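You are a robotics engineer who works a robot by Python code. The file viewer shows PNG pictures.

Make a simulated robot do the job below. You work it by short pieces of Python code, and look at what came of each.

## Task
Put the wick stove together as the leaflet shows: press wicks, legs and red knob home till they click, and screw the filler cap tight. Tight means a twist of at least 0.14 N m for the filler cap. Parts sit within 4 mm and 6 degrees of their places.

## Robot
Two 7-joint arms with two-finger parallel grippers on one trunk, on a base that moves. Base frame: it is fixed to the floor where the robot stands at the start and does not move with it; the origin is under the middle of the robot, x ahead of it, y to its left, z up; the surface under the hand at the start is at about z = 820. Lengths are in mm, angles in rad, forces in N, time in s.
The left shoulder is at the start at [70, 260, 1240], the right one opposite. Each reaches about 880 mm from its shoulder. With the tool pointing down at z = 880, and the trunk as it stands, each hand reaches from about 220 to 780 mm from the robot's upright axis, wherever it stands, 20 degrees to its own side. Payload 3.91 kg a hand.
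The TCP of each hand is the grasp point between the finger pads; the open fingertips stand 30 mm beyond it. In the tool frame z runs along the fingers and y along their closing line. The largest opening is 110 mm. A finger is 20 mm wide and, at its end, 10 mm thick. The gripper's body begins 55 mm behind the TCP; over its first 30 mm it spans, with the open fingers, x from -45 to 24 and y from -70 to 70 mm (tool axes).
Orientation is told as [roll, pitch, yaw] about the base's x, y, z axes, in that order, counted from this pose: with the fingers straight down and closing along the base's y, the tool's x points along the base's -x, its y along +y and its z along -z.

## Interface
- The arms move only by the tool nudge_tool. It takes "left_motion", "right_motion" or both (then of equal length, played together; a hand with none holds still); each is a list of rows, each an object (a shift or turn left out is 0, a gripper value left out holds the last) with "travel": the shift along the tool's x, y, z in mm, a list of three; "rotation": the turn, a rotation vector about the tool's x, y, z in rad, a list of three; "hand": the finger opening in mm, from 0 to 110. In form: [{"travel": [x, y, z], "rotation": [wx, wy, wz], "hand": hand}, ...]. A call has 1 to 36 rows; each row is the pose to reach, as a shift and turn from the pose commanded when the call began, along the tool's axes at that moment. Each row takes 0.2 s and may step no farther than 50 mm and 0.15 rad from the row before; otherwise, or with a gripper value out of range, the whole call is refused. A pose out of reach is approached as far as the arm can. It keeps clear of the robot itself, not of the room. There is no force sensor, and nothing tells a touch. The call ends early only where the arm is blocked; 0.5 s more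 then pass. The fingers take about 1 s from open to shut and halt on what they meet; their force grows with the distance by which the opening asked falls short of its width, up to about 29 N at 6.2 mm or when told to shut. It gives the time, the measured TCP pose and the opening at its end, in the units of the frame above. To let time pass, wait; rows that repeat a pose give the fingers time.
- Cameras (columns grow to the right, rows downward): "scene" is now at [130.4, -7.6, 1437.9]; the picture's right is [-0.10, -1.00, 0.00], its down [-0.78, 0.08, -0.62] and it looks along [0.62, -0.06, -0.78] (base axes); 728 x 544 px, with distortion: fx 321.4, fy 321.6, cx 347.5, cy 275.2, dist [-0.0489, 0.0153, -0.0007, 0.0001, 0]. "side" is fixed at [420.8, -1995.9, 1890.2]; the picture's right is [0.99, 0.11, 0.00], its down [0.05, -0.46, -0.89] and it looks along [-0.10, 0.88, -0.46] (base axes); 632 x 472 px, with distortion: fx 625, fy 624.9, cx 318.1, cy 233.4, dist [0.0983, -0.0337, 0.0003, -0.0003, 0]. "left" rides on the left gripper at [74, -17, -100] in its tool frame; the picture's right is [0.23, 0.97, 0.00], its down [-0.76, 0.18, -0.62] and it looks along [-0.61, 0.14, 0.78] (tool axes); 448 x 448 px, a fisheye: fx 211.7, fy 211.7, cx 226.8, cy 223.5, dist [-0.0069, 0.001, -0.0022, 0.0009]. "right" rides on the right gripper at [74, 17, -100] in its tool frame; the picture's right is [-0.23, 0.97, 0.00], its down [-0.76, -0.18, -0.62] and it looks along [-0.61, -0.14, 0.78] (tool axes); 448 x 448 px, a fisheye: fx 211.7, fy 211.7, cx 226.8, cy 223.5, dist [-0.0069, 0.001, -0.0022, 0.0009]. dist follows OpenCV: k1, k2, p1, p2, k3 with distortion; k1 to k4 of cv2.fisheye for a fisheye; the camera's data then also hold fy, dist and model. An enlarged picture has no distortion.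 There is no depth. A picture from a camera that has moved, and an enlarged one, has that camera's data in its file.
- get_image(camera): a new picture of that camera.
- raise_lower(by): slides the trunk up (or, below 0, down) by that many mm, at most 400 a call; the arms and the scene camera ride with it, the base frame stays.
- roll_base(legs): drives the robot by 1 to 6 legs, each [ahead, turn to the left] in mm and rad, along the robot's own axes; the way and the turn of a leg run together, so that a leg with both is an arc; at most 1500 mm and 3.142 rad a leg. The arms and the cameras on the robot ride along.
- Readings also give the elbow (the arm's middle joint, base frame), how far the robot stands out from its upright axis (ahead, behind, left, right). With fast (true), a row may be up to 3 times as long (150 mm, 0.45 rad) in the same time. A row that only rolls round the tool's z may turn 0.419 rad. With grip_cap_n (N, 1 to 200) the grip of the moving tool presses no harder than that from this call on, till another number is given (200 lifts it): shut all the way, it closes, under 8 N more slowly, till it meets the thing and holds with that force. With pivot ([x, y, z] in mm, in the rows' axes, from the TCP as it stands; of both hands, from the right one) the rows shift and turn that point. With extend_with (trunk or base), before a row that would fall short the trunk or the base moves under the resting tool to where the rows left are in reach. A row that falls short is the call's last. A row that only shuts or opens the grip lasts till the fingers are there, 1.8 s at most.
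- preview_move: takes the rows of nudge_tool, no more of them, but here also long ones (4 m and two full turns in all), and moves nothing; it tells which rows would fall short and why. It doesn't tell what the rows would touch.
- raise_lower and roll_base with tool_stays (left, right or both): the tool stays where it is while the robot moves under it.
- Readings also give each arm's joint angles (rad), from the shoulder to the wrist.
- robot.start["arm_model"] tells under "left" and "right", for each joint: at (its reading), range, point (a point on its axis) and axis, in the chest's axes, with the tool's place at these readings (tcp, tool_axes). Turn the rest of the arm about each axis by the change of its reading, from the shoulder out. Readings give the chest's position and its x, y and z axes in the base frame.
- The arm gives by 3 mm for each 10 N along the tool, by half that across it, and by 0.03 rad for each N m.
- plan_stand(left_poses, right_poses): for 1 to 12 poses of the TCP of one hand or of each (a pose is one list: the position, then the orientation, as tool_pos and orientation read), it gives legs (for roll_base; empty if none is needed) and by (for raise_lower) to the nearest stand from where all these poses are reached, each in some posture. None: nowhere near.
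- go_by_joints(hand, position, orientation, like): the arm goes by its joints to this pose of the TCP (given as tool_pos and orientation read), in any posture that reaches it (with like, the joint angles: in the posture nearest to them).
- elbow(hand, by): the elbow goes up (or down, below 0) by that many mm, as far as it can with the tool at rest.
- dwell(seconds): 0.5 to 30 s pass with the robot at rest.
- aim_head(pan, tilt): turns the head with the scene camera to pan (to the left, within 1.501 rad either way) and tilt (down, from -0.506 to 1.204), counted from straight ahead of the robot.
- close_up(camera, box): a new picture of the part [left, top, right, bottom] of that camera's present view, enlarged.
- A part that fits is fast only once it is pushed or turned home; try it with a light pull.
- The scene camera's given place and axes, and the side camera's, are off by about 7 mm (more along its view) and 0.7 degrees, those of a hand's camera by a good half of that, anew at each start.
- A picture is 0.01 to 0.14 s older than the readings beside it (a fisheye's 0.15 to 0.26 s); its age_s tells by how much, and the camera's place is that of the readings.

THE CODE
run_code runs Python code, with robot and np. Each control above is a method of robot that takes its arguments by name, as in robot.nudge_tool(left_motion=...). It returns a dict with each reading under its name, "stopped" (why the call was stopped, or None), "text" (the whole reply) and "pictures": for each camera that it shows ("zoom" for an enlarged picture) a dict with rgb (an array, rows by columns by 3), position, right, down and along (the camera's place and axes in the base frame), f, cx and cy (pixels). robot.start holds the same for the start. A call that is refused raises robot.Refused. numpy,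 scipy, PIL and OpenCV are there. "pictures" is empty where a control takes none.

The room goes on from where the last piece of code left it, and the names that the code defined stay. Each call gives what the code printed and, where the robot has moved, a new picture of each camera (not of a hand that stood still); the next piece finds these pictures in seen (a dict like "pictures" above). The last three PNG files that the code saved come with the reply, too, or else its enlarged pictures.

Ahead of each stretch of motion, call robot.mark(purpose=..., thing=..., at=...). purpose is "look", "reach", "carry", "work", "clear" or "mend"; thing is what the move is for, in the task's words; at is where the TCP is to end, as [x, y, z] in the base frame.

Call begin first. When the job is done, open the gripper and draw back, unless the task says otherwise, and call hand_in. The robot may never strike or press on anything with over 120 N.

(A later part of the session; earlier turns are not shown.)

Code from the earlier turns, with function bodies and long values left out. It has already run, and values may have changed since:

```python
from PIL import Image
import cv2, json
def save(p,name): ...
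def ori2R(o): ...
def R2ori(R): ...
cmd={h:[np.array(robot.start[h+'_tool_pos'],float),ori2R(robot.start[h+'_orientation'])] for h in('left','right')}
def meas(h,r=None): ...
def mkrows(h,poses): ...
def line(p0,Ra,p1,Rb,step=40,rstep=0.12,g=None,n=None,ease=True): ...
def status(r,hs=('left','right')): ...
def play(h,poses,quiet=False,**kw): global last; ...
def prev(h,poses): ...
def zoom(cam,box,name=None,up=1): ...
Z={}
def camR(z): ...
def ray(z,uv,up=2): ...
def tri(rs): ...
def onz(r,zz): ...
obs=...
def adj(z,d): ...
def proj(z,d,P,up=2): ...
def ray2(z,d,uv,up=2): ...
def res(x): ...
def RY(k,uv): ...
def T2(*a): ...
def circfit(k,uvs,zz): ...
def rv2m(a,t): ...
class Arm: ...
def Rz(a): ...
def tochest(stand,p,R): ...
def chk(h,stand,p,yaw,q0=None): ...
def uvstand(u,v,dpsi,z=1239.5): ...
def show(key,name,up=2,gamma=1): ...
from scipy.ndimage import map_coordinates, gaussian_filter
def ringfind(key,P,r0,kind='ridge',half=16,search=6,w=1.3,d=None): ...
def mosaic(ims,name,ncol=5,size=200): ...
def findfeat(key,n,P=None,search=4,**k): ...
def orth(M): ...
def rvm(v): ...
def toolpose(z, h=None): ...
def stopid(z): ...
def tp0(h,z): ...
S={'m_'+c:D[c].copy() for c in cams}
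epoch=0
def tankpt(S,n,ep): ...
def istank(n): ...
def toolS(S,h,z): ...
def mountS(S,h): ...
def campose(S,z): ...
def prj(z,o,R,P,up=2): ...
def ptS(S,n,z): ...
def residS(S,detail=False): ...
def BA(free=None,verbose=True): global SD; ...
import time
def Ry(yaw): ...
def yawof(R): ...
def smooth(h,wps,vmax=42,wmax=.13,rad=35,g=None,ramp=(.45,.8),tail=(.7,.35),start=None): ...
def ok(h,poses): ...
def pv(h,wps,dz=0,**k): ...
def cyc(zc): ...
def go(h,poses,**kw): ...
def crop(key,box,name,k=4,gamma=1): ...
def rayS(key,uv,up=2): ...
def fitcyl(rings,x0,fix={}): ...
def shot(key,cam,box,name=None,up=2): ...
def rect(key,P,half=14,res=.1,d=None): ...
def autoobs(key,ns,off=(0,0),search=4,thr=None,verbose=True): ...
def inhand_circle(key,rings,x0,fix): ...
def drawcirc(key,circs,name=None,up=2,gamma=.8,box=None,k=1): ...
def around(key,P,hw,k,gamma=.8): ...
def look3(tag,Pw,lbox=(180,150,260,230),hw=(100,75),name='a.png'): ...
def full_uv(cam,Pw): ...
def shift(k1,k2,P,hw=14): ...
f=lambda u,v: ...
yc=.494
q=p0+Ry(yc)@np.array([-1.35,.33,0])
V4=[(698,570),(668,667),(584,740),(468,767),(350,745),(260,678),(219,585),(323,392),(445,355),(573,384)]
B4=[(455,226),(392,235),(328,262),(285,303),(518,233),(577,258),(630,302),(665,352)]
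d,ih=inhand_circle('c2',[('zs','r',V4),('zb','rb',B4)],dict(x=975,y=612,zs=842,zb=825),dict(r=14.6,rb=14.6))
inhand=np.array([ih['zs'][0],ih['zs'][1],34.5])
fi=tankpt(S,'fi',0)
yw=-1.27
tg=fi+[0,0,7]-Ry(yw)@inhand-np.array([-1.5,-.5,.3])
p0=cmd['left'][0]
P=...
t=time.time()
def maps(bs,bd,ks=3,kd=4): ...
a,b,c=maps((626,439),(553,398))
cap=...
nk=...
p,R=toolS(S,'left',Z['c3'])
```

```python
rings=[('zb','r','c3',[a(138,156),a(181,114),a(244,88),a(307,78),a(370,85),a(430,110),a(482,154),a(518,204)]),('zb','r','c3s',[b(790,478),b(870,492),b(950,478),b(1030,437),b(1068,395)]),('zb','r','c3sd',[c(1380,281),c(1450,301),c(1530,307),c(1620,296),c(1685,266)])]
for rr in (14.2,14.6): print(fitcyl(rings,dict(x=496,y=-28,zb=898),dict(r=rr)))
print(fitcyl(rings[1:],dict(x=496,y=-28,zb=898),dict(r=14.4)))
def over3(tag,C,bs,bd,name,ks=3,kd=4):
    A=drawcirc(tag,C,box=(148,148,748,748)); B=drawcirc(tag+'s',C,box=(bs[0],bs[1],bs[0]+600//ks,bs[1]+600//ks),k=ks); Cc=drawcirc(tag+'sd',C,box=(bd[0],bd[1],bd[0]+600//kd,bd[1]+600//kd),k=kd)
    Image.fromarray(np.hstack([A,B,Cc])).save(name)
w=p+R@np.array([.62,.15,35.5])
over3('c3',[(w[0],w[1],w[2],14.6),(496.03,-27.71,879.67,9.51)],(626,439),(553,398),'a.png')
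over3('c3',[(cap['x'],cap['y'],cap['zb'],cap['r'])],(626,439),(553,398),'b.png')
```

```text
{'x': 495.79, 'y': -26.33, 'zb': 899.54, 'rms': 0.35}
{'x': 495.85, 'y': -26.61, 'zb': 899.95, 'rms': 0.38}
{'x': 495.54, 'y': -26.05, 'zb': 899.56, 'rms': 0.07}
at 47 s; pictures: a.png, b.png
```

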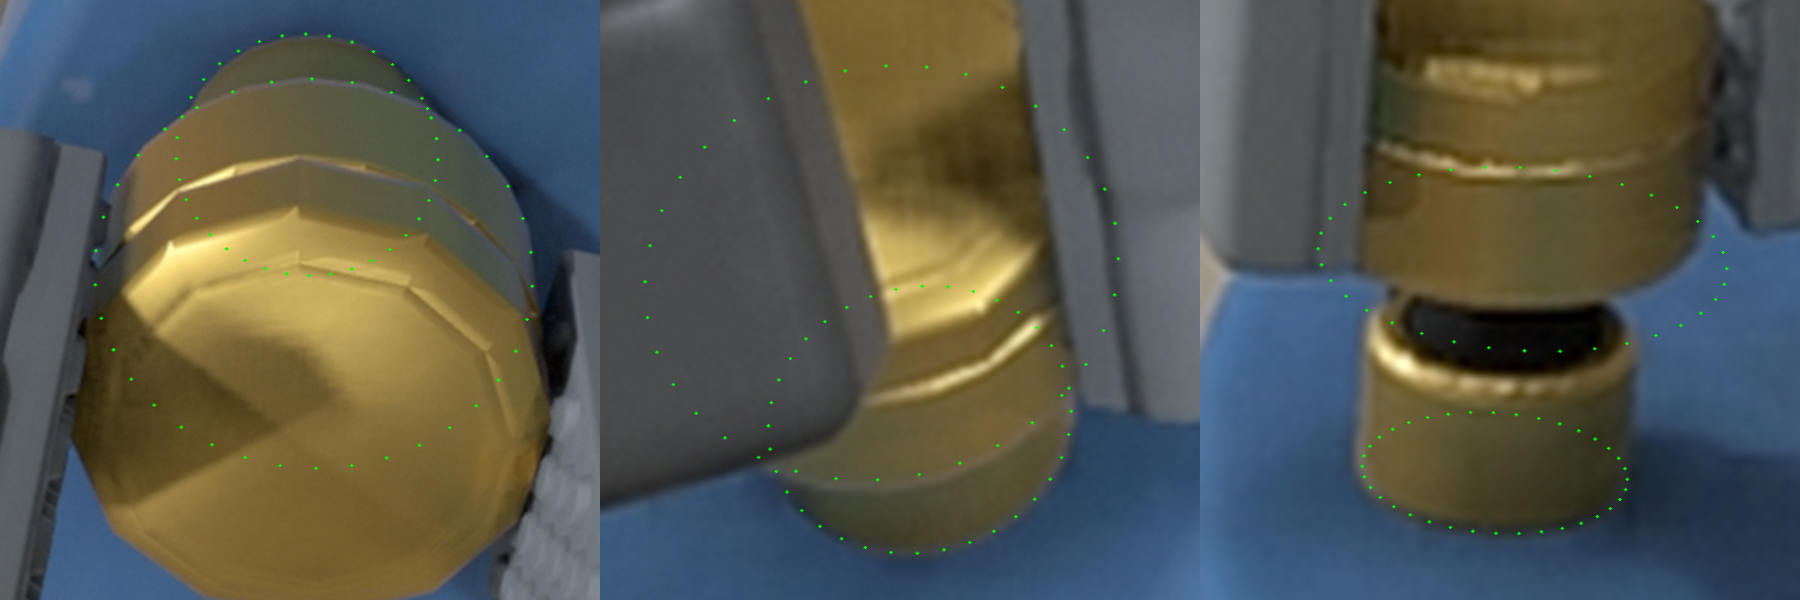

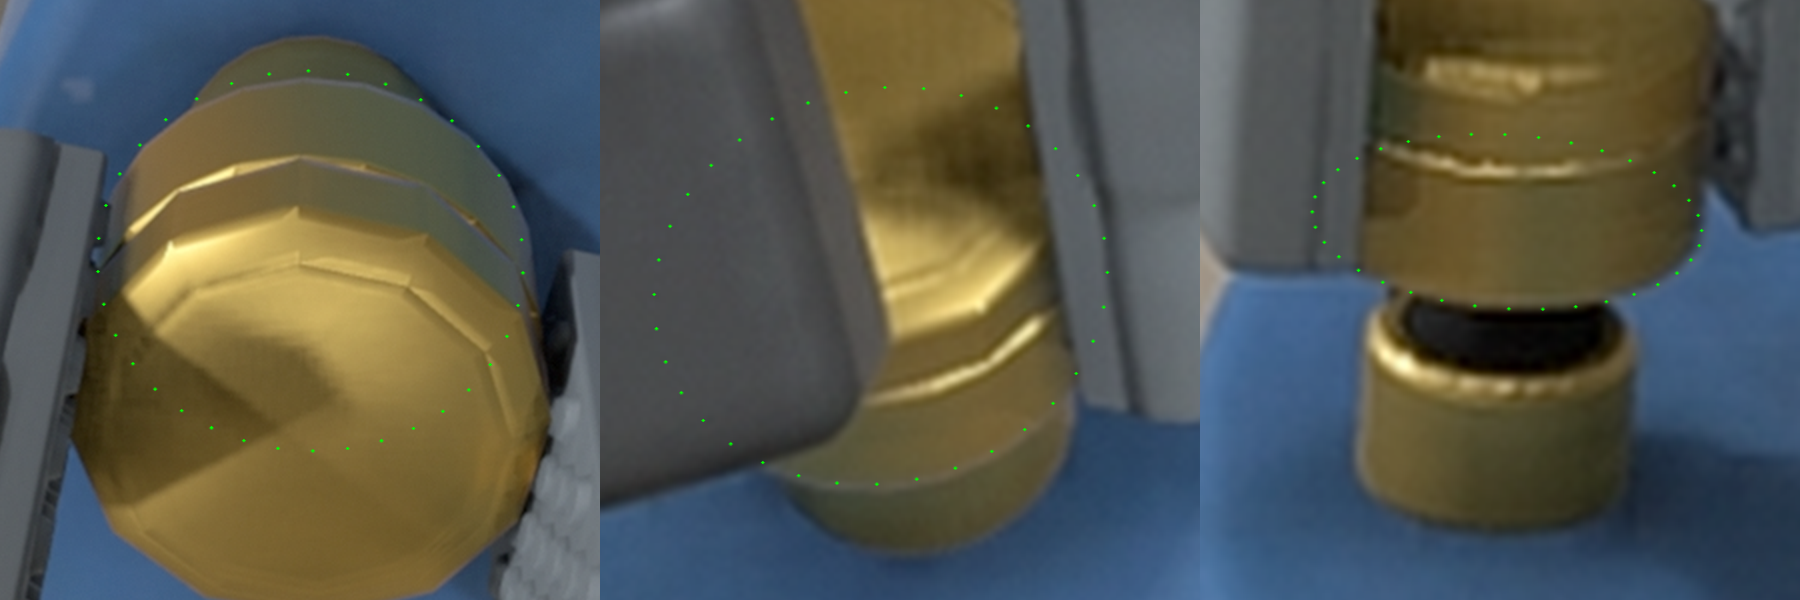

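```python
look3('c3b',fi+[0,0,2])
for k in('c3','c3b','c3t'): print(k,Z[k]['position'],Z[k]['age_s'],Z[k]['f'],Z[k]['cx'],Z[k]['cy'])
for k in('c3s','c3bs','c3sd','c3bsd'): print(k,Z[k]['position'],Z[k]['age_s'],Z[k]['f'],Z[k]['cx'],Z[k]['cy'])
print('side cap',shift('c3sd','c3bsd',np.array([495.5,-38,902]),10),'left neck',shift('c3','c3b',np.array([496,-19,881]),30))
for k in S:
    if k[:2]=='n_' and '46.7' in k: print(k,S[k][:3],S[k][3:]*1000)
print(mountS(S,'left'))
```

```text
c3bs box (np.int64(624), np.int64(439), np.int64(824), np.int64(639)) k 3
c3bsd box (np.int64(553), np.int64(397), np.int64(703), np.int64(547)) k 4
c3 [ 458.8   37.2 1032.3] 0.251 1120.2 262.8 412.6
c3b [ 458.8   37.2 1032.3] 0.251 1120.2 262.8 412.6
c3t [ 458.8   37.2 1032.3] 0.251 395.5 -82.6 319.0
c3s [ 255.8  255.7 1522.2] 0.12 1919.9 565.5 -21.2
c3bs [ 255.8  255.7 1522.2] 0.12 1918.5 564.6 -21.7
c3sd [  420.8 -1995.9  1890.2] 0.121 3784.1 -190.7 230.8
c3bsd [  420.8 -1995.9  1890.2] 0.121 3784.1 -190.7 230.0
side cap (array([0.19, 0.14]), 0.986) left neck (array([-0., -0.]), 0.999)
n_left_46.7 [-0.09 -0.26 -0.57] [-0.07  0.1  -0.09]
n_scene_46.7 [-0.03 -0.04  0.02] [-0.06  0.03 -0.02]
(array([ 72.57, -13.45, -97.83]), array([[ 0.23, -0.76, -0.61],
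       [ 0.97,  0.17,  0.15],
       [-0.01, -0.63,  0.78]]))
at 47 s; pictures: a.png
```

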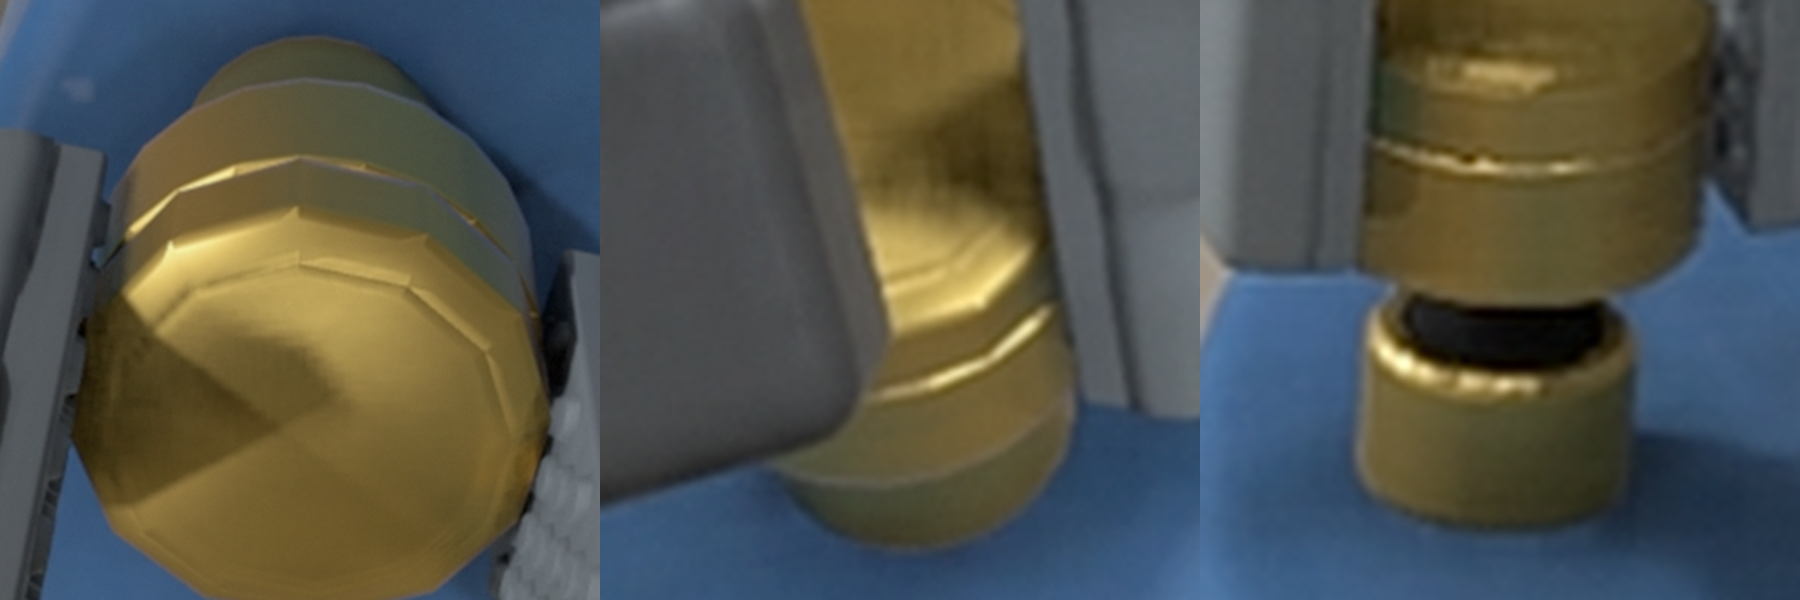

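```python
def drawpts(key,Ps,box,k,gamma=.7):
    z=Z[key]; im=drawcirc(key,[],gamma=gamma,k=k)
    for u in prj(z,*campose(S,z),np.array(Ps),2*k): cv2.circle(im,tuple(np.round(u*16).astype(int).tolist()),40,(255,0,0),-1,cv2.LINE_AA,4)
    return im[box[1]*k:box[3]*k,box[0]*k:box[2]*k]
def fingers(key,h='L'): return [ptS(S,h+'F'+n,Z[key]) for n in('pp','pm','mp','mm')]
A=drawpts('c3sd',fingers('c3sd'),(520,340,740,540),4); B=drawpts('c3s',fingers('c3s'),(640,420,860,620),4)
Image.fromarray(np.hstack([A,B])).save('a.png')
A=drawpts('k4sd',fingers('k4sd'),(240,330,460,530),4); B=drawpts('k3s',fingers('k3s'),(600,640,820,840),4)
Image.fromarray(np.hstack([A,B])).save('b.png')
```

```text
at 47 s; pictures: a.png, b.png
```

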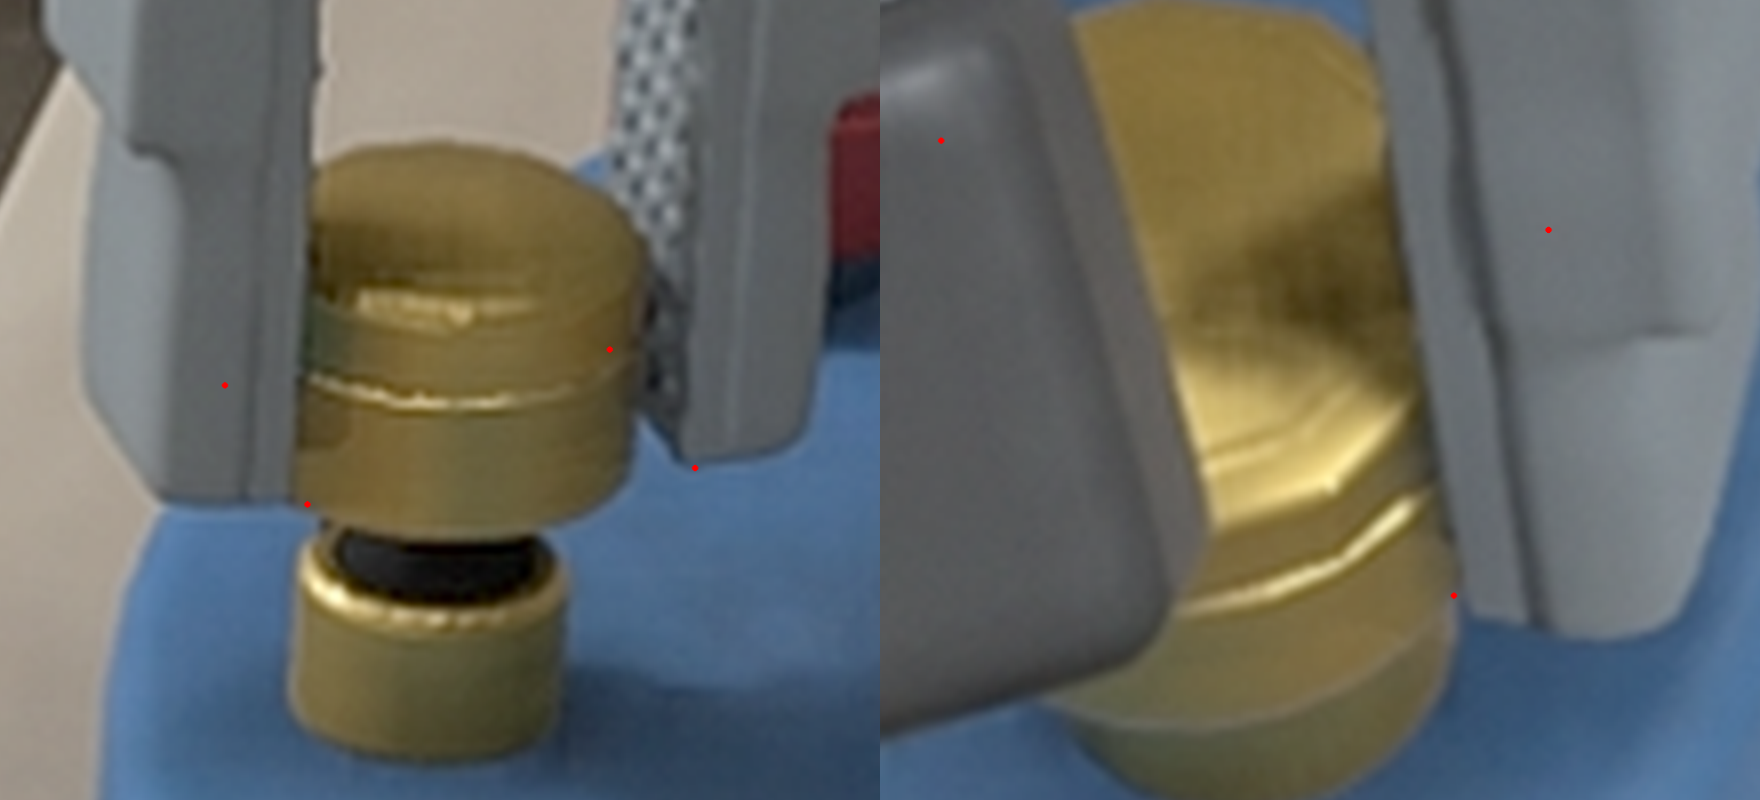

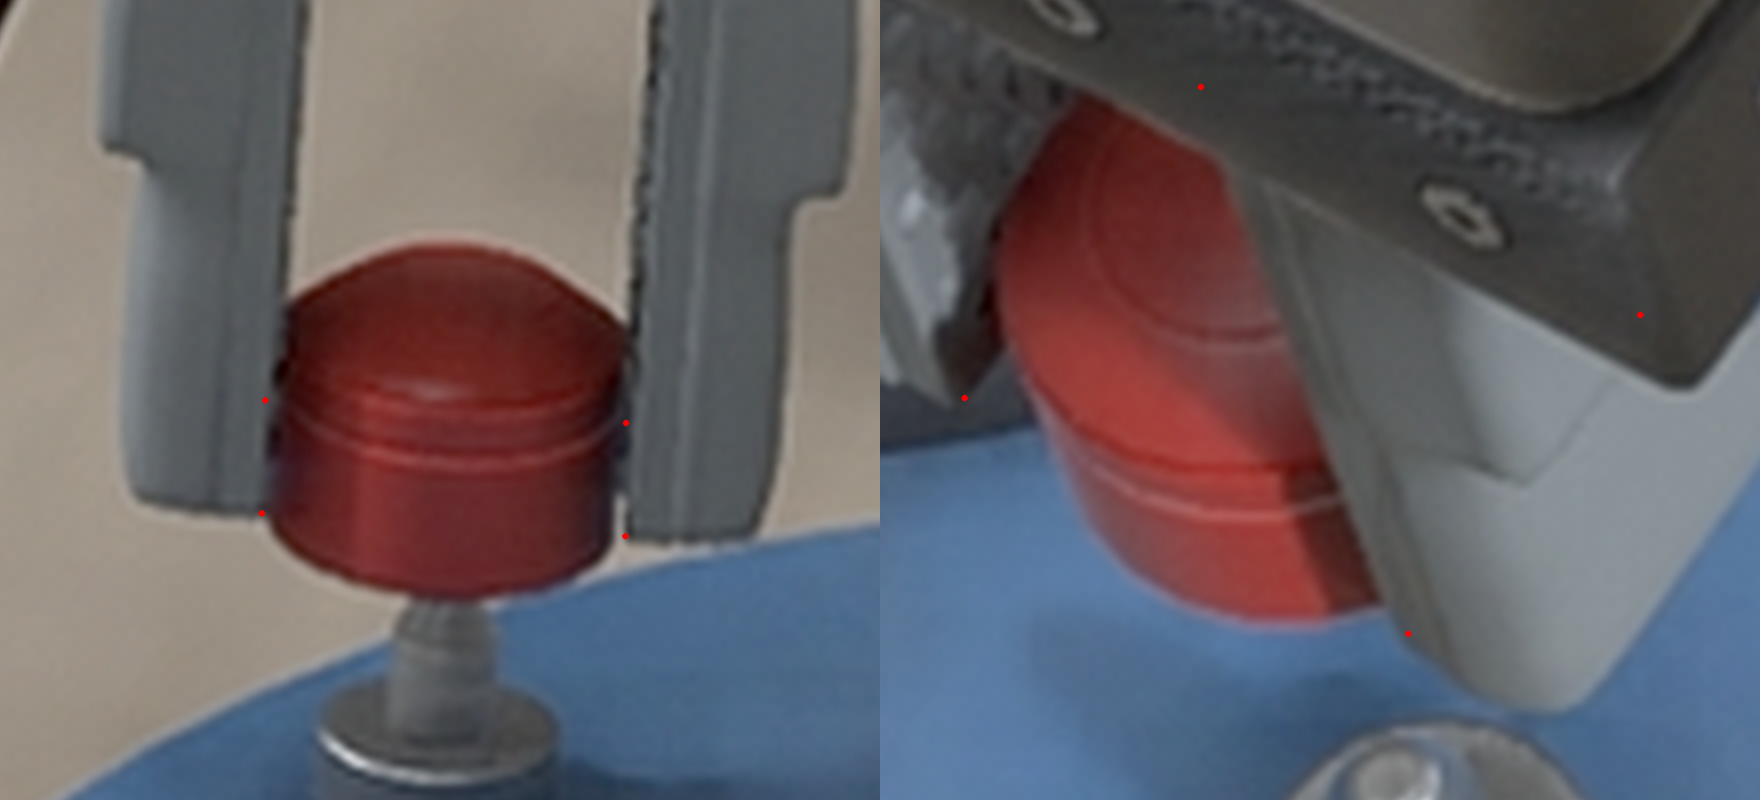

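```python
g=lambda u,v,b:(b[0]+(u+.5)/4-.5,b[1]+(v+.5)/4-.5)
obs['c3sd']=dict(LFmm=g(295,505,(520,340)),LFpm=g(682,466,(520,340)))
obs['c3s']['LFmp']=g(1463-880,614,(640,420))
obs['k4sd']=dict(LFmm=g(262,517,(240,330)),LFpm=g(627,541,(240,330)))
obs['k3s'].update(LFpp=g(955-880,406,(600,640)),LFmp=g(1398-880,645,(600,640)))
obs['c3']=dict(Fmp=(148+106,148+150),Fpp=(148+568,148+250))
BA()
cap=fitcyl(rings,dict(x=496,y=-28,zb=898,r=14.3)); print(cap)
nk=fitcyl([('zb','r','c3',[a(228,62),a(275,40),a(322,35),a(370,48),a(410,78)]),('zb','r','c3s',[b(800,510),b(850,543),b(910,553),b(980,537),b(1045,485)]),('zb','r','c3sd',[c(1358,470),c(1400,512),c(1490,534),c(1580,520),c(1625,485)])],dict(x=496,y=-28,zb=880,r=9.7)); print(nk)
p,R=toolS(S,'left',Z['c3']); print(p,p-cmd['left'][0],R.T@(np.array([cap['x'],cap['y'],cap['zb']])-p),tankpt(S,'fi',0))
for rr in (14.0,14.2,14.4): print(rr,inhand_circle('c2',[('zs','r',V4),('zb','r',B4)],dict(x=975,y=612,zs=842,zb=825),dict(r=rr)))
```

```text
sc_tank 0.73 ; sd_tank 0.67 ; r_tank 1.1 ; sc_tray 0.48 ; sd_tray 0.52 ; l_tray 0.55 ; lf1 0.54 ; lf2 0.66 ; sf 0.86 ; s1_tank 0.5 ; s1_l 1.17 ; s1_r 0.48 ; k1c 1.99 ; k2 1.36 ; k3 0.47 ; k3t 0.42 ; k3s 0.94 ; k4t 0.91 ; k4s 0.29 ; c1s 0.45 ; c3t 0.65 ; c3s 0.96 ; c3sd 1.04 ; k4sd 0.36 ; c3 2.44 ; 
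cost 64.83278954523558 454
m_scene [-0.31 -1.97  4.19] [ 0.03 -0.33  0.71] sd [0.94 1.08 1.08] [0.08 0.08 0.07]
m_side [-1.5  -0.38  6.06] [0.51 0.24 0.14] sd [2.89 2.46 4.44] [0.06 0.08 0.1 ]
m_left [3.07 0.38 2.68] [-0.22  0.42  0.33] sd [0.24 0.38 0.45] [0.09 0.08 0.05]
m_right [1.16 2.95 1.96] [-0.28  0.12 -0.12] sd [1.09 1.43 1.35] [0.18 0.16 0.13]
fing [ 9.74 30.03  0.85] sd [0.05 0.49 0.07]
tankdim [ 54.07 105.99 116.9  116.87 913.38 901.08 891.8  896.06  -0.63  -3.42   2.17] sd [0.1  0.18 0.26 0.29 0.64 0.66 0.7  0.71 0.   0.   0.  ]
tank0 [613.06 -26.42   0.29] sd [0.39 0.38 0.  ]
{'x': 495.81, 'y': -26.42, 'zb': 899.62, 'r': 14.14, 'rms': 0.17}
{'x': 496.18, 'y': -27.86, 'zb': 879.87, 'r': 9.57, 'rms': 0.16}
[496.64 -28.44 932.84] [-0.86 -0.36  0.45] [ 2.33 -0.25 33.2 ] [496.17 -28.07 891.8 ]
14.0 ({'x': 975.91, 'y': 612.62, 'zs': 845.65, 'zb': 828.63, 'rms': 0.07}, {'zs': array([ 3.75, -0.45, 12.64]), 'zb': array([ 3.78, -0.45, 29.66])})
14.2 ({'x': 976.69, 'y': 613.26, 'zs': 844.07, 'zb': 826.8, 'rms': 0.07}, {'zs': array([ 2.76, -0.26, 14.22]), 'zb': array([ 2.79, -0.26, 31.49])})
14.4 ({'x': 977.47, 'y': 613.89, 'zs': 842.48, 'zb': 824.98, 'rms': 0.07}, {'zs': array([ 1.78, -0.08, 15.81]), 'zb': array([ 1.81, -0.08, 33.31])})
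at 47 s; pictures: none, as the robot has not moved
```

```python
p0=cmd['left'][0].copy(); q=p0+[.35,-1.3,0]
P=[(q-[0,0,dz],Ry(yw),None) for dz in (2,5,8,11,14,16.5)]
r=go('left',P)
look3('c4',fi+[0,0,-2])
```

```text
left pos [497.2, -27.6, 917.8] ori [0.002, -0.006, -1.267] grip 27.6 cmd [497.9 -29.4 915.9] [ 0.    0.   -1.27] q [1.463, 0.044, -1.934, 1.45, -1.194, -0.068, 2.709] elb [642.2, 130.3, 1275.3]
clock 48.3 stopped None chest [191.1, 368.7, 1323.5]
c4s box (np.int64(625), np.int64(439), np.int64(825), np.int64(639)) k 3
c4sd box (np.int64(552), np.int64(397), np.int64(702), np.int64(547)) k 4
at 48 s; pictures: scene, left, side, a.png
```

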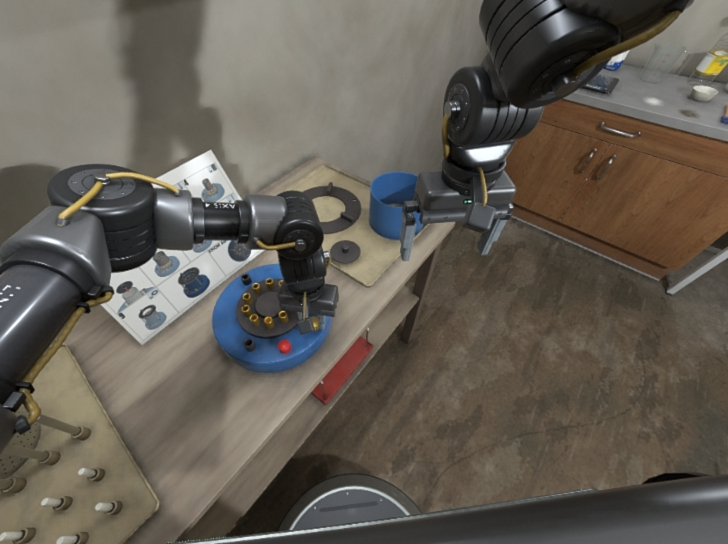

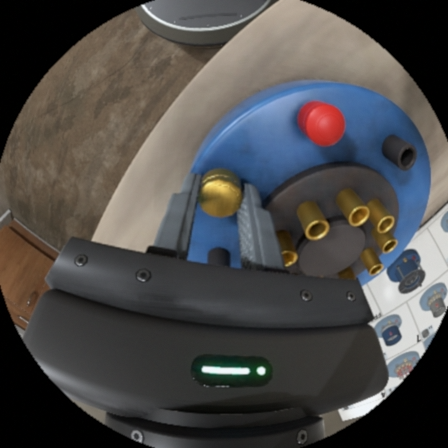

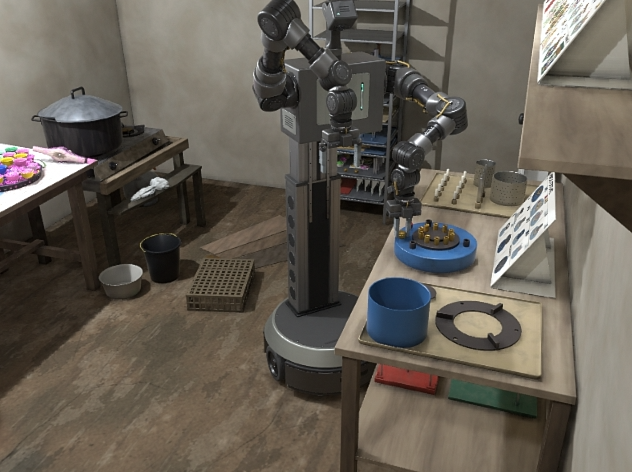

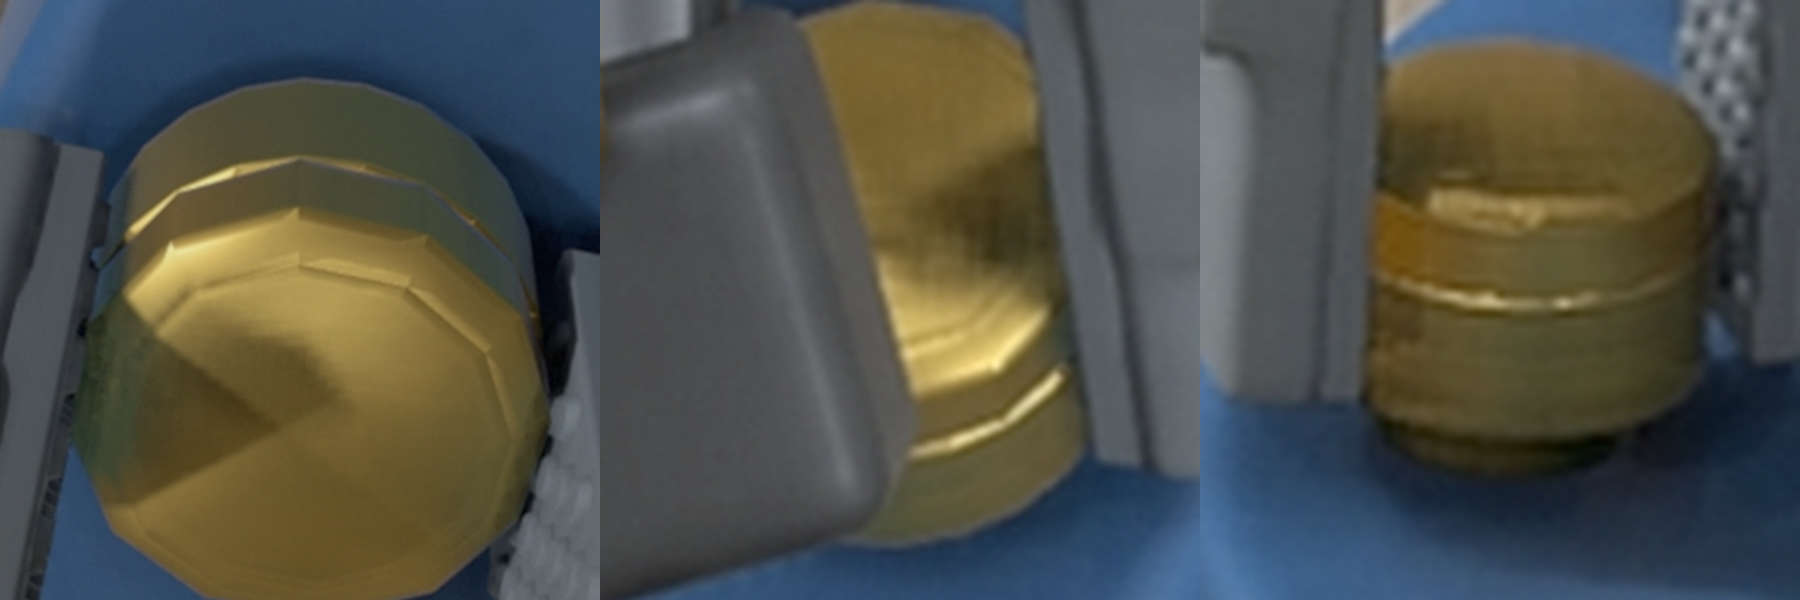

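```python
piv=np.array([2.0,-.15,0]); axis0=cmd['left'][0]+Ry(yw)@piv+[0,-.3,0]
def screw(y0,y1,z0,z1,step=.148):
    n=int(np.ceil(abs(y1-y0)/step)); out=[]
    for t in np.arange(1,n+1)/n:
        y=y0+(y1-y0)*t; p=axis0-Ry(y)@piv; p[2]=z0+(z1-z0)*t; out.append((p,Ry(y),None))
    return out
robot.mark(purpose='work',thing='filler cap',at=[497,-28,914])
P=screw(yw,yw-2.9,914.6,913.2)
r=go('left',P,grip_cap_n=16); ycur=yw-2.9
look3('c5',fi+[0,0,-2])
def tankshift(k1,k2): 
    return [np.round(shift(k1,k2,tankpt(S,n,epoch))[0],2) for n in('Sr','T3','T2')]
print(tankshift('c4sd','c5sd'),'yaw lag',(r['left_orientation'][2]-ycur+np.pi)%(2*np.pi)-np.pi)
```

```text
left pos [495.9, -25.7, 917.2] ori [-0.005, 0.005, 2.122] grip 27.8 cmd [496.  -26.2 913.2] [0.   0.   2.11] q [1.628, -0.038, -2.229, 1.524, -0.918, 0.082, -0.028] elb [620.8, 113.4, 1323.4]
clock 52.8 stopped None chest [191.4, 370.2, 1319.7]
c5s box (np.int64(626), np.int64(439), np.int64(826), np.int64(639)) k 3
c5sd box (np.int64(552), np.int64(397), np.int64(702), np.int64(547)) k 4
[array([0.03, 0.  ]), array([ 0., -0.]), array([-0.03, -0.  ])] yaw lag 0.008814692820413583
at 53 s; pictures: scene, left, side, a.png
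```

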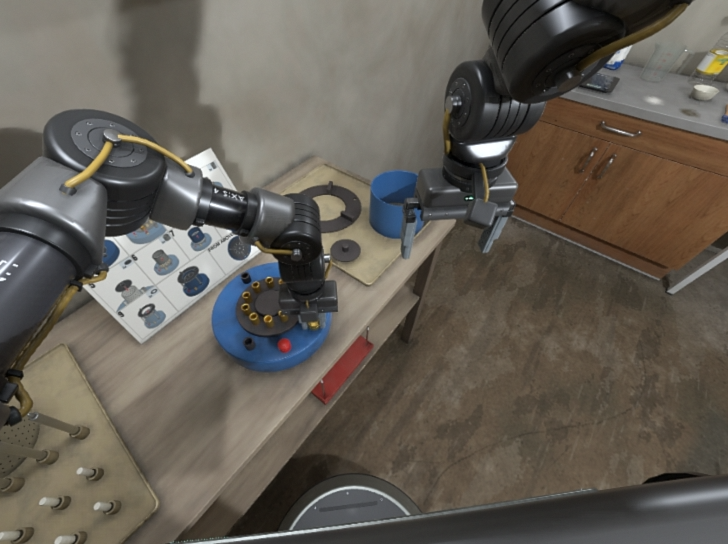

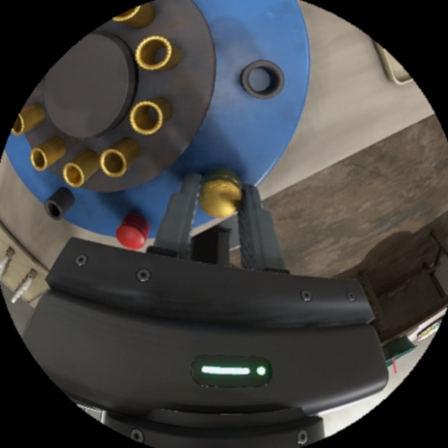

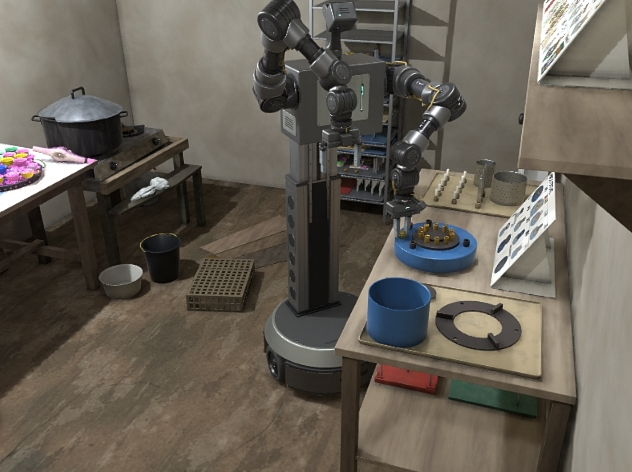

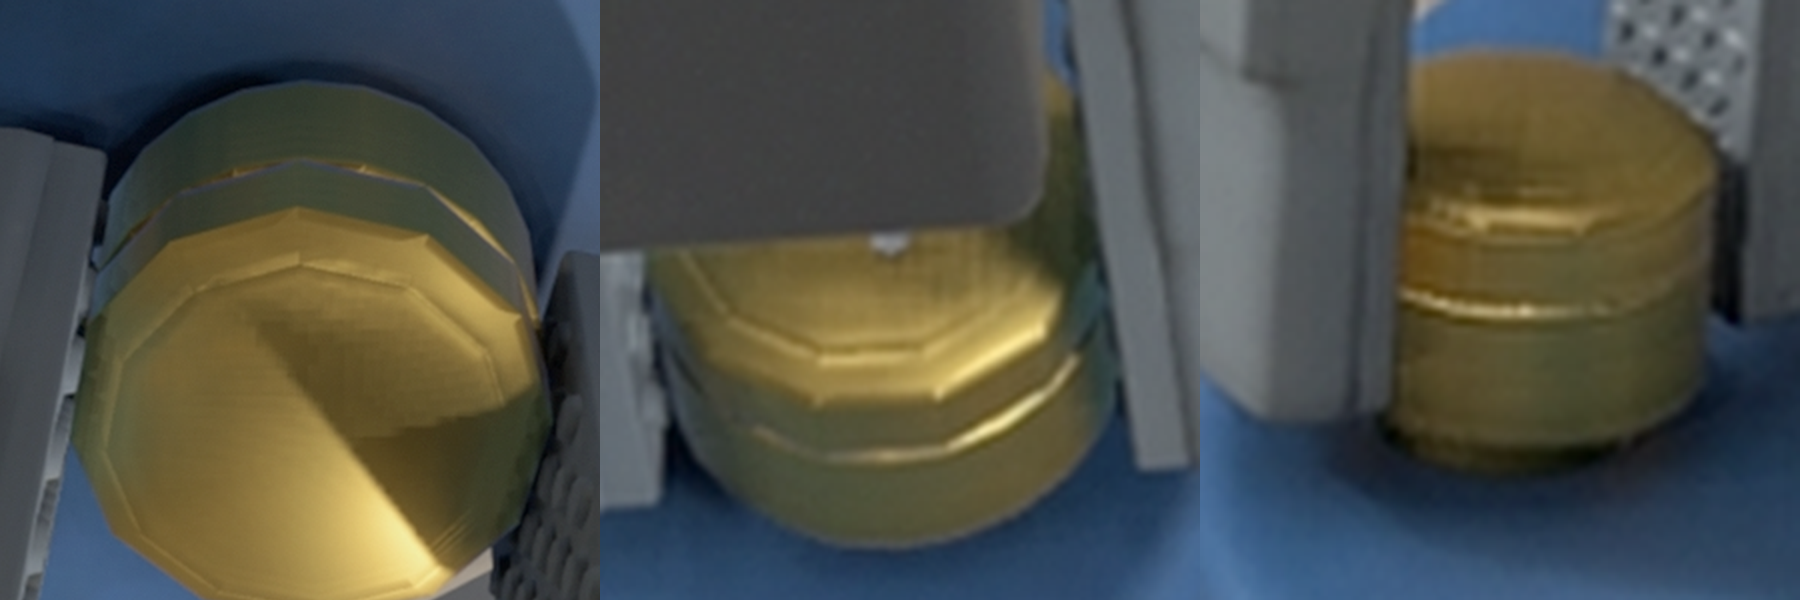

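```python
def capangle(key):
    # angle of the cap's 12 corners in the tool frame, from the outline in the hand picture
    z=Z[key]; p,R=toolS(S,'left',z); c=p+R@np.array([1.8,-.1,15.9]); im,g=rect(key,c,17,.05)
    Y=(im[...,0]-im[...,2])/(im.sum(2)+20); th=np.radians(np.arange(-55,55.1,.5)); rr=np.arange(12.5,16.5,.03); rad=[]
    for t in th:
        d=R@np.array([-np.cos(t),np.sin(t),0]); v=map_coordinates(Y,[(rr*d[1]+17)/.05,(rr*d[0]+17)/.05],order=1); v=gaussian_filter(v,2)
        rad.append(rr[np.argmin(np.gradient(v))])
    rad=np.array(rad); A=np.c_[np.ones_like(th),np.cos(th),np.sin(th),np.cos(12*th),np.sin(12*th)]; s=np.linalg.lstsq(A,rad,rcond=None)[0]
    return round(float(np.degrees(np.arctan2(s[4],s[3])/12)),2),round(float(np.hypot(s[3],s[4])),2)
print([capangle(k) for k in('c2','c3','c4','c5')])
P=screw(ycur,ycur-1.6,913.2,913.4); ycur-=1.6
r=go('left',P,grip_cap_n=12)
look3('c6',fi+[0,0,-2])
print(tankshift('c4sd','c6sd'),'yaw lag',(r['left_orientation'][2]-ycur+np.pi)%(2*np.pi)-np.pi,capangle('c6'))
```

```text
[(14.44, 0.27), (14.77, 0.21), (14.45, 0.19), (14.7, 0.21)]
left pos [497.8, -26.1, 917.1] ori [-0.002, -0.001, 0.515] grip 27.9 cmd [498.8 -26.7 913.4] [0.   0.   0.51] q [1.627, -0.033, -2.231, 1.52, -0.913, 0.084, -1.642] elb [624.8, 117.6, 1322.9]
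clock 55.5 stopped None chest [191.0, 370.5, 1321.1]
c6s box (np.int64(625), np.int64(440), np.int64(825), np.int64(640)) k 3
c6sd box (np.int64(552), np.int64(397), np.int64(702), np.int64(547)) k 4
[array([0.06, 0.02]), array([ 0.01, -0.01]), array([-0.05, -0.02])] yaw lag 0.0018146928204139101 (14.79, 0.2)
at 55 s; pictures: scene, left, side, a.png
```

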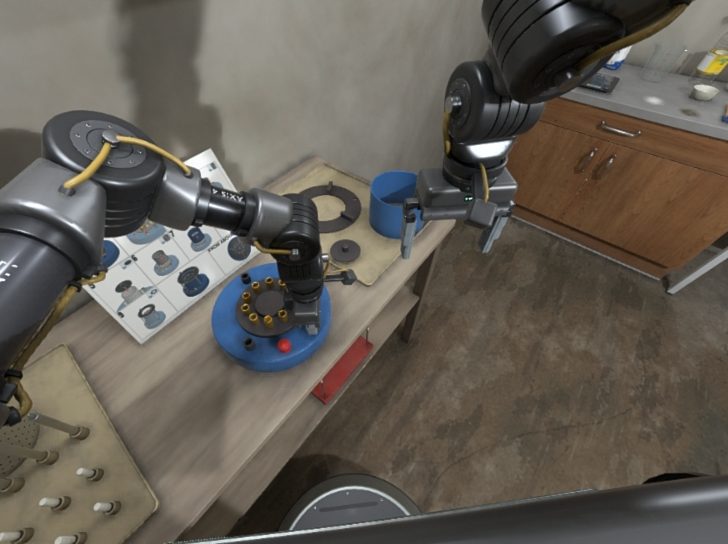

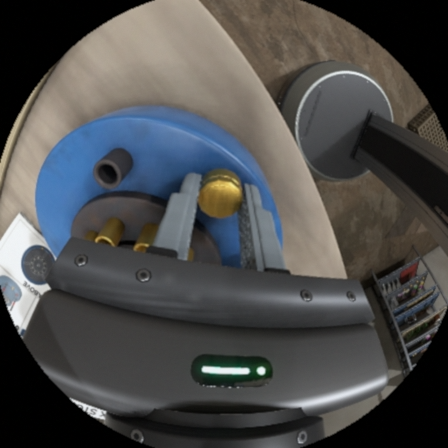

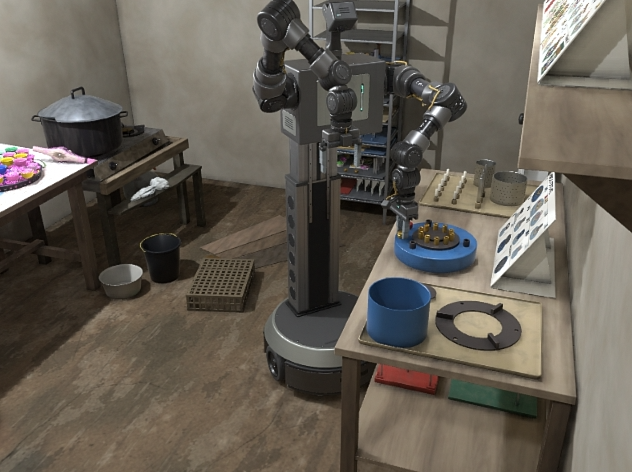

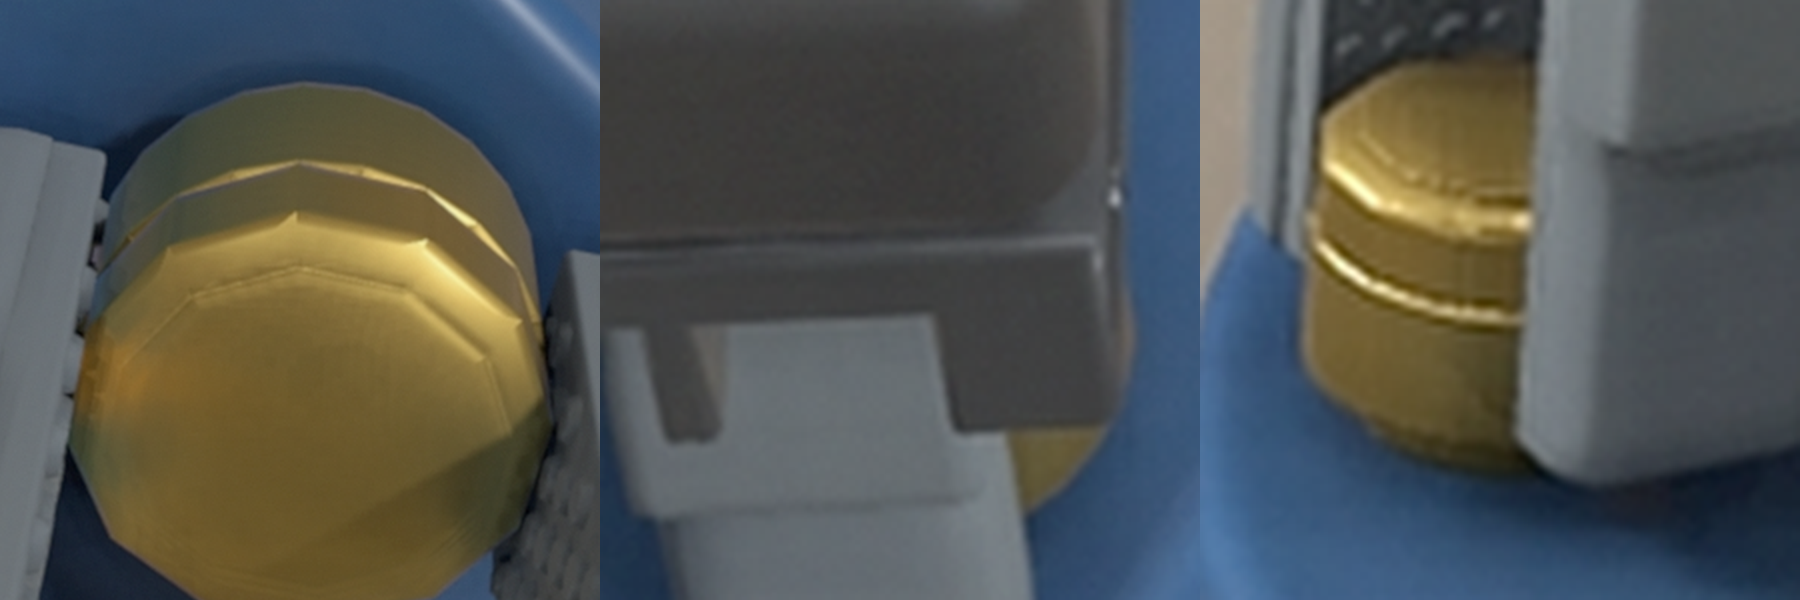

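```python
def lag(r): return round((r['left_orientation'][2]-ycur+np.pi)%(2*np.pi)-np.pi,4)
u=full_uv('side',fi+[0,0,-2]); sdbox=[u[0]-52,u[1]-39,u[0]+53,u[1]+39]
for i in range(3):
    P=screw(ycur,ycur-.42,913.4,913.3); ycur-=.42
    r=go('left',P,quiet=True)
    shot('c7_%d'%i,'left',(180,150,260,230)); shot('c7sd_%d'%i,'side',sdbox)
    ts=tankshift('c4sd','c7sd_%d'%i); ca=capangle('c7_%d'%i); print(i,r['left_tool_pos'],r['left_grip_width'],r['left_joint angles'][6],lag(r),ts,ca)
    if np.abs(ts).max()>.6 or abs((ca[0]-14.7+15)%30-15)>2.5: break
look3('c7',fi+[0,0,-2])
```

```text
0 [498.8, -27.4, 916.6] 27.9 -2.058 0.0028 [array([0.01, 0.  ]), array([-0.02, -0.01]), array([-0.06, -0.01])] (14.79, 0.21)
1 [497.7, -27.6, 916.3] 27.9 -2.466 0.0018 [array([0.02, 0.  ]), array([ 0.  , -0.01]), array([-0.05, -0.01])] (14.85, 0.19)
2 [498.7, -28.6, 915.5] 27.9 -2.845 0.0008 [array([0.02, 0.04]), array([ 0.  , -0.01]), array([-0.04, -0.01])] (-14.99, 0.19)
c7s box (np.int64(625), np.int64(440), np.int64(825), np.int64(640)) k 3
c7sd box (np.int64(552), np.int64(397), np.int64(702), np.int64(547)) k 4
at 59 s; pictures: scene, left, side, a.png
```

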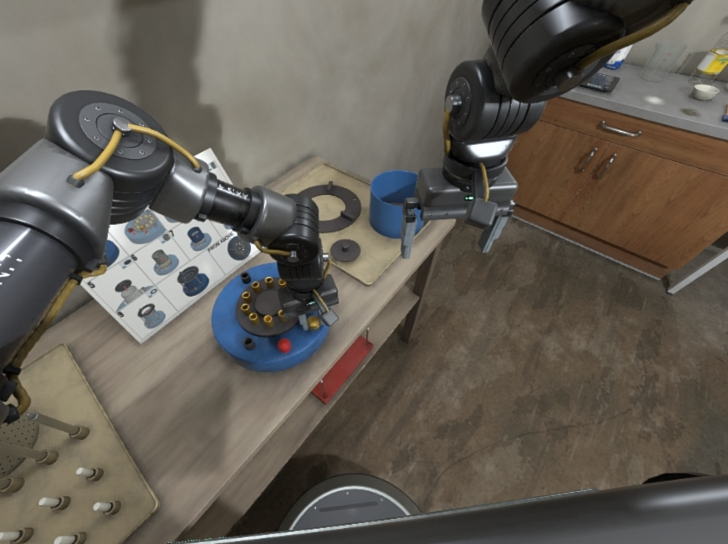

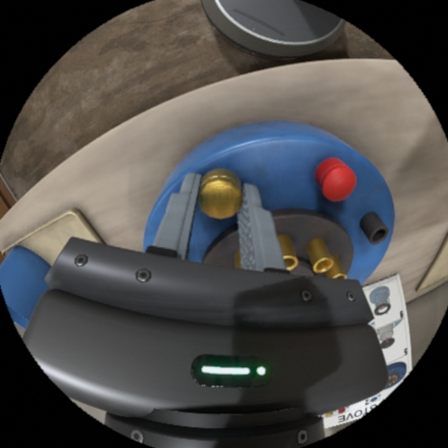

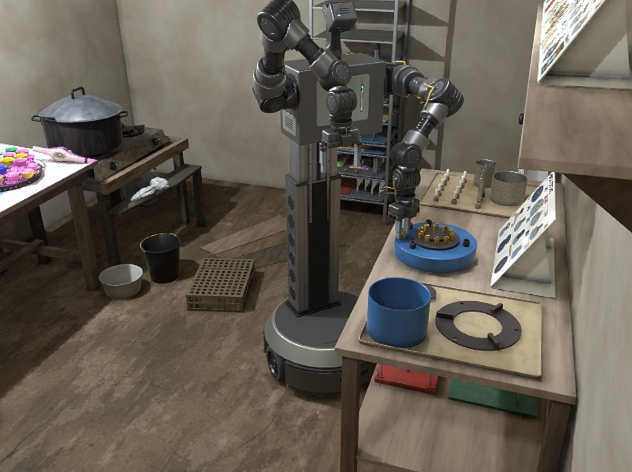

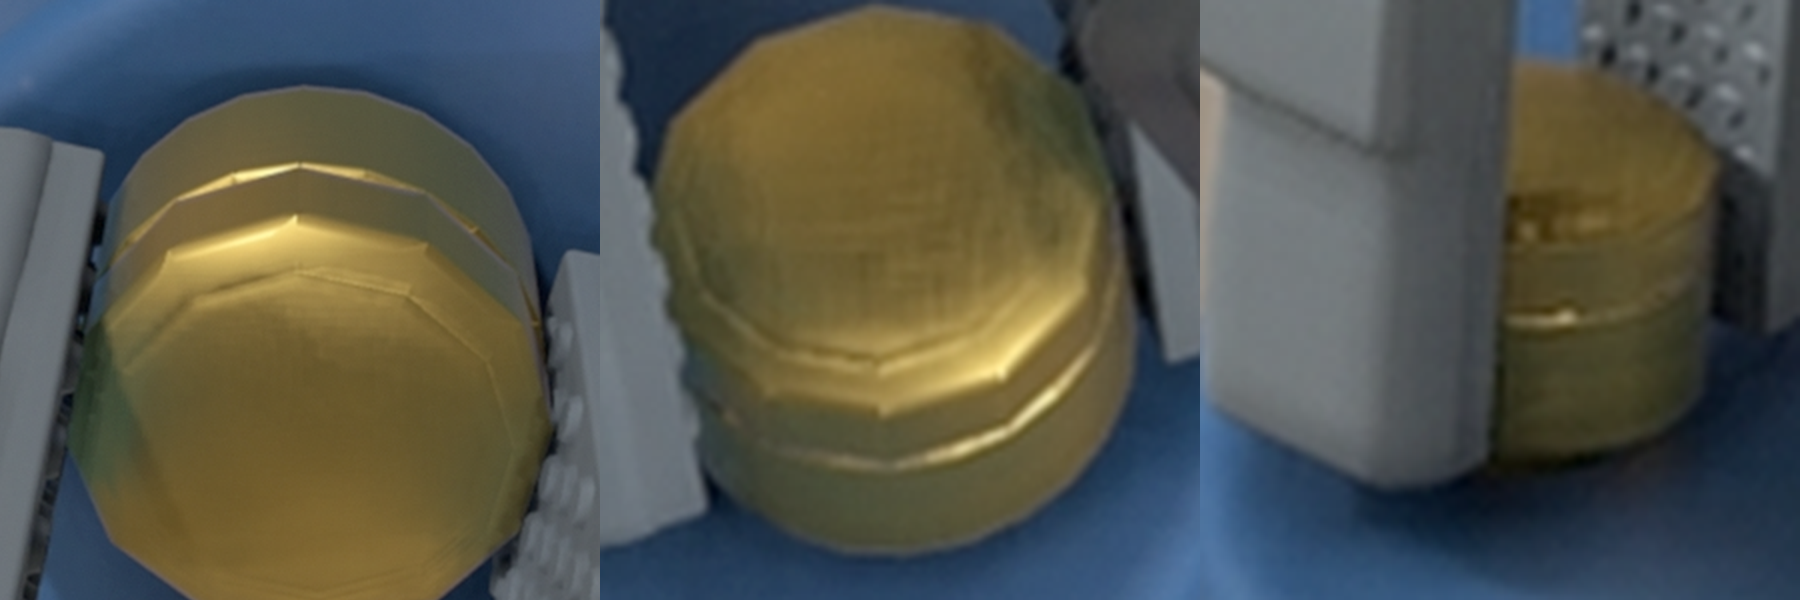

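```python
p0,Rc=cmd['left']; pa=np.array([axis0[0],axis0[1],915.6])
play('left',[(p0,Rc,40),(pa,Rc,None)],quiet=True)
n=12; back=np.radians(270)
P=[(pa,Ry(ycur+back*(i+1)/n),None) for i in range(n)]
# rows are turns from the pose at the call's start: keep each call under half a turn per rotation vector sign
def mkroll(dyaws,hand=None):
    rows=[{'rotation':[0,0,float(-d)]} for d in dyaws]
    if hand is not None: rows.append({'rotation':[0,0,float(-dyaws[-1])],'hand':hand})
    return rows
rows=mkroll([back*(i+1)/n for i in range(n)],0)
t=robot.preview_move(left_motion=rows)['text']; print(t)
assert 'every row' in t
r=robot.nudge_tool(left_motion=rows); last=r; ycur+=back; cmd['left']=[pa,Ry(ycur)]; status(r,('left',))
look3('c8',fi+[0,0,-2])
```

```text
every row is in reach
left pos [497.6, -27.3, 915.8] ori [0.002, 0.001, -2.312] grip 27.9 cmd [497.1 -27.8 915.6] [ 0.    0.   -2.32] q [1.428, 0.059, -1.868, 1.449, -1.251, -0.106, 1.642] elb [645.4, 139.7, 1257.9]
clock 64.1 stopped None chest [191.0, 369.4, 1322.3]
c8s box (np.int64(625), np.int64(440), np.int64(825), np.int64(640)) k 3
c8sd box (np.int64(552), np.int64(397), np.int64(702), np.int64(547)) k 4
at 64 s; pictures: scene, left, side, a.png
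```

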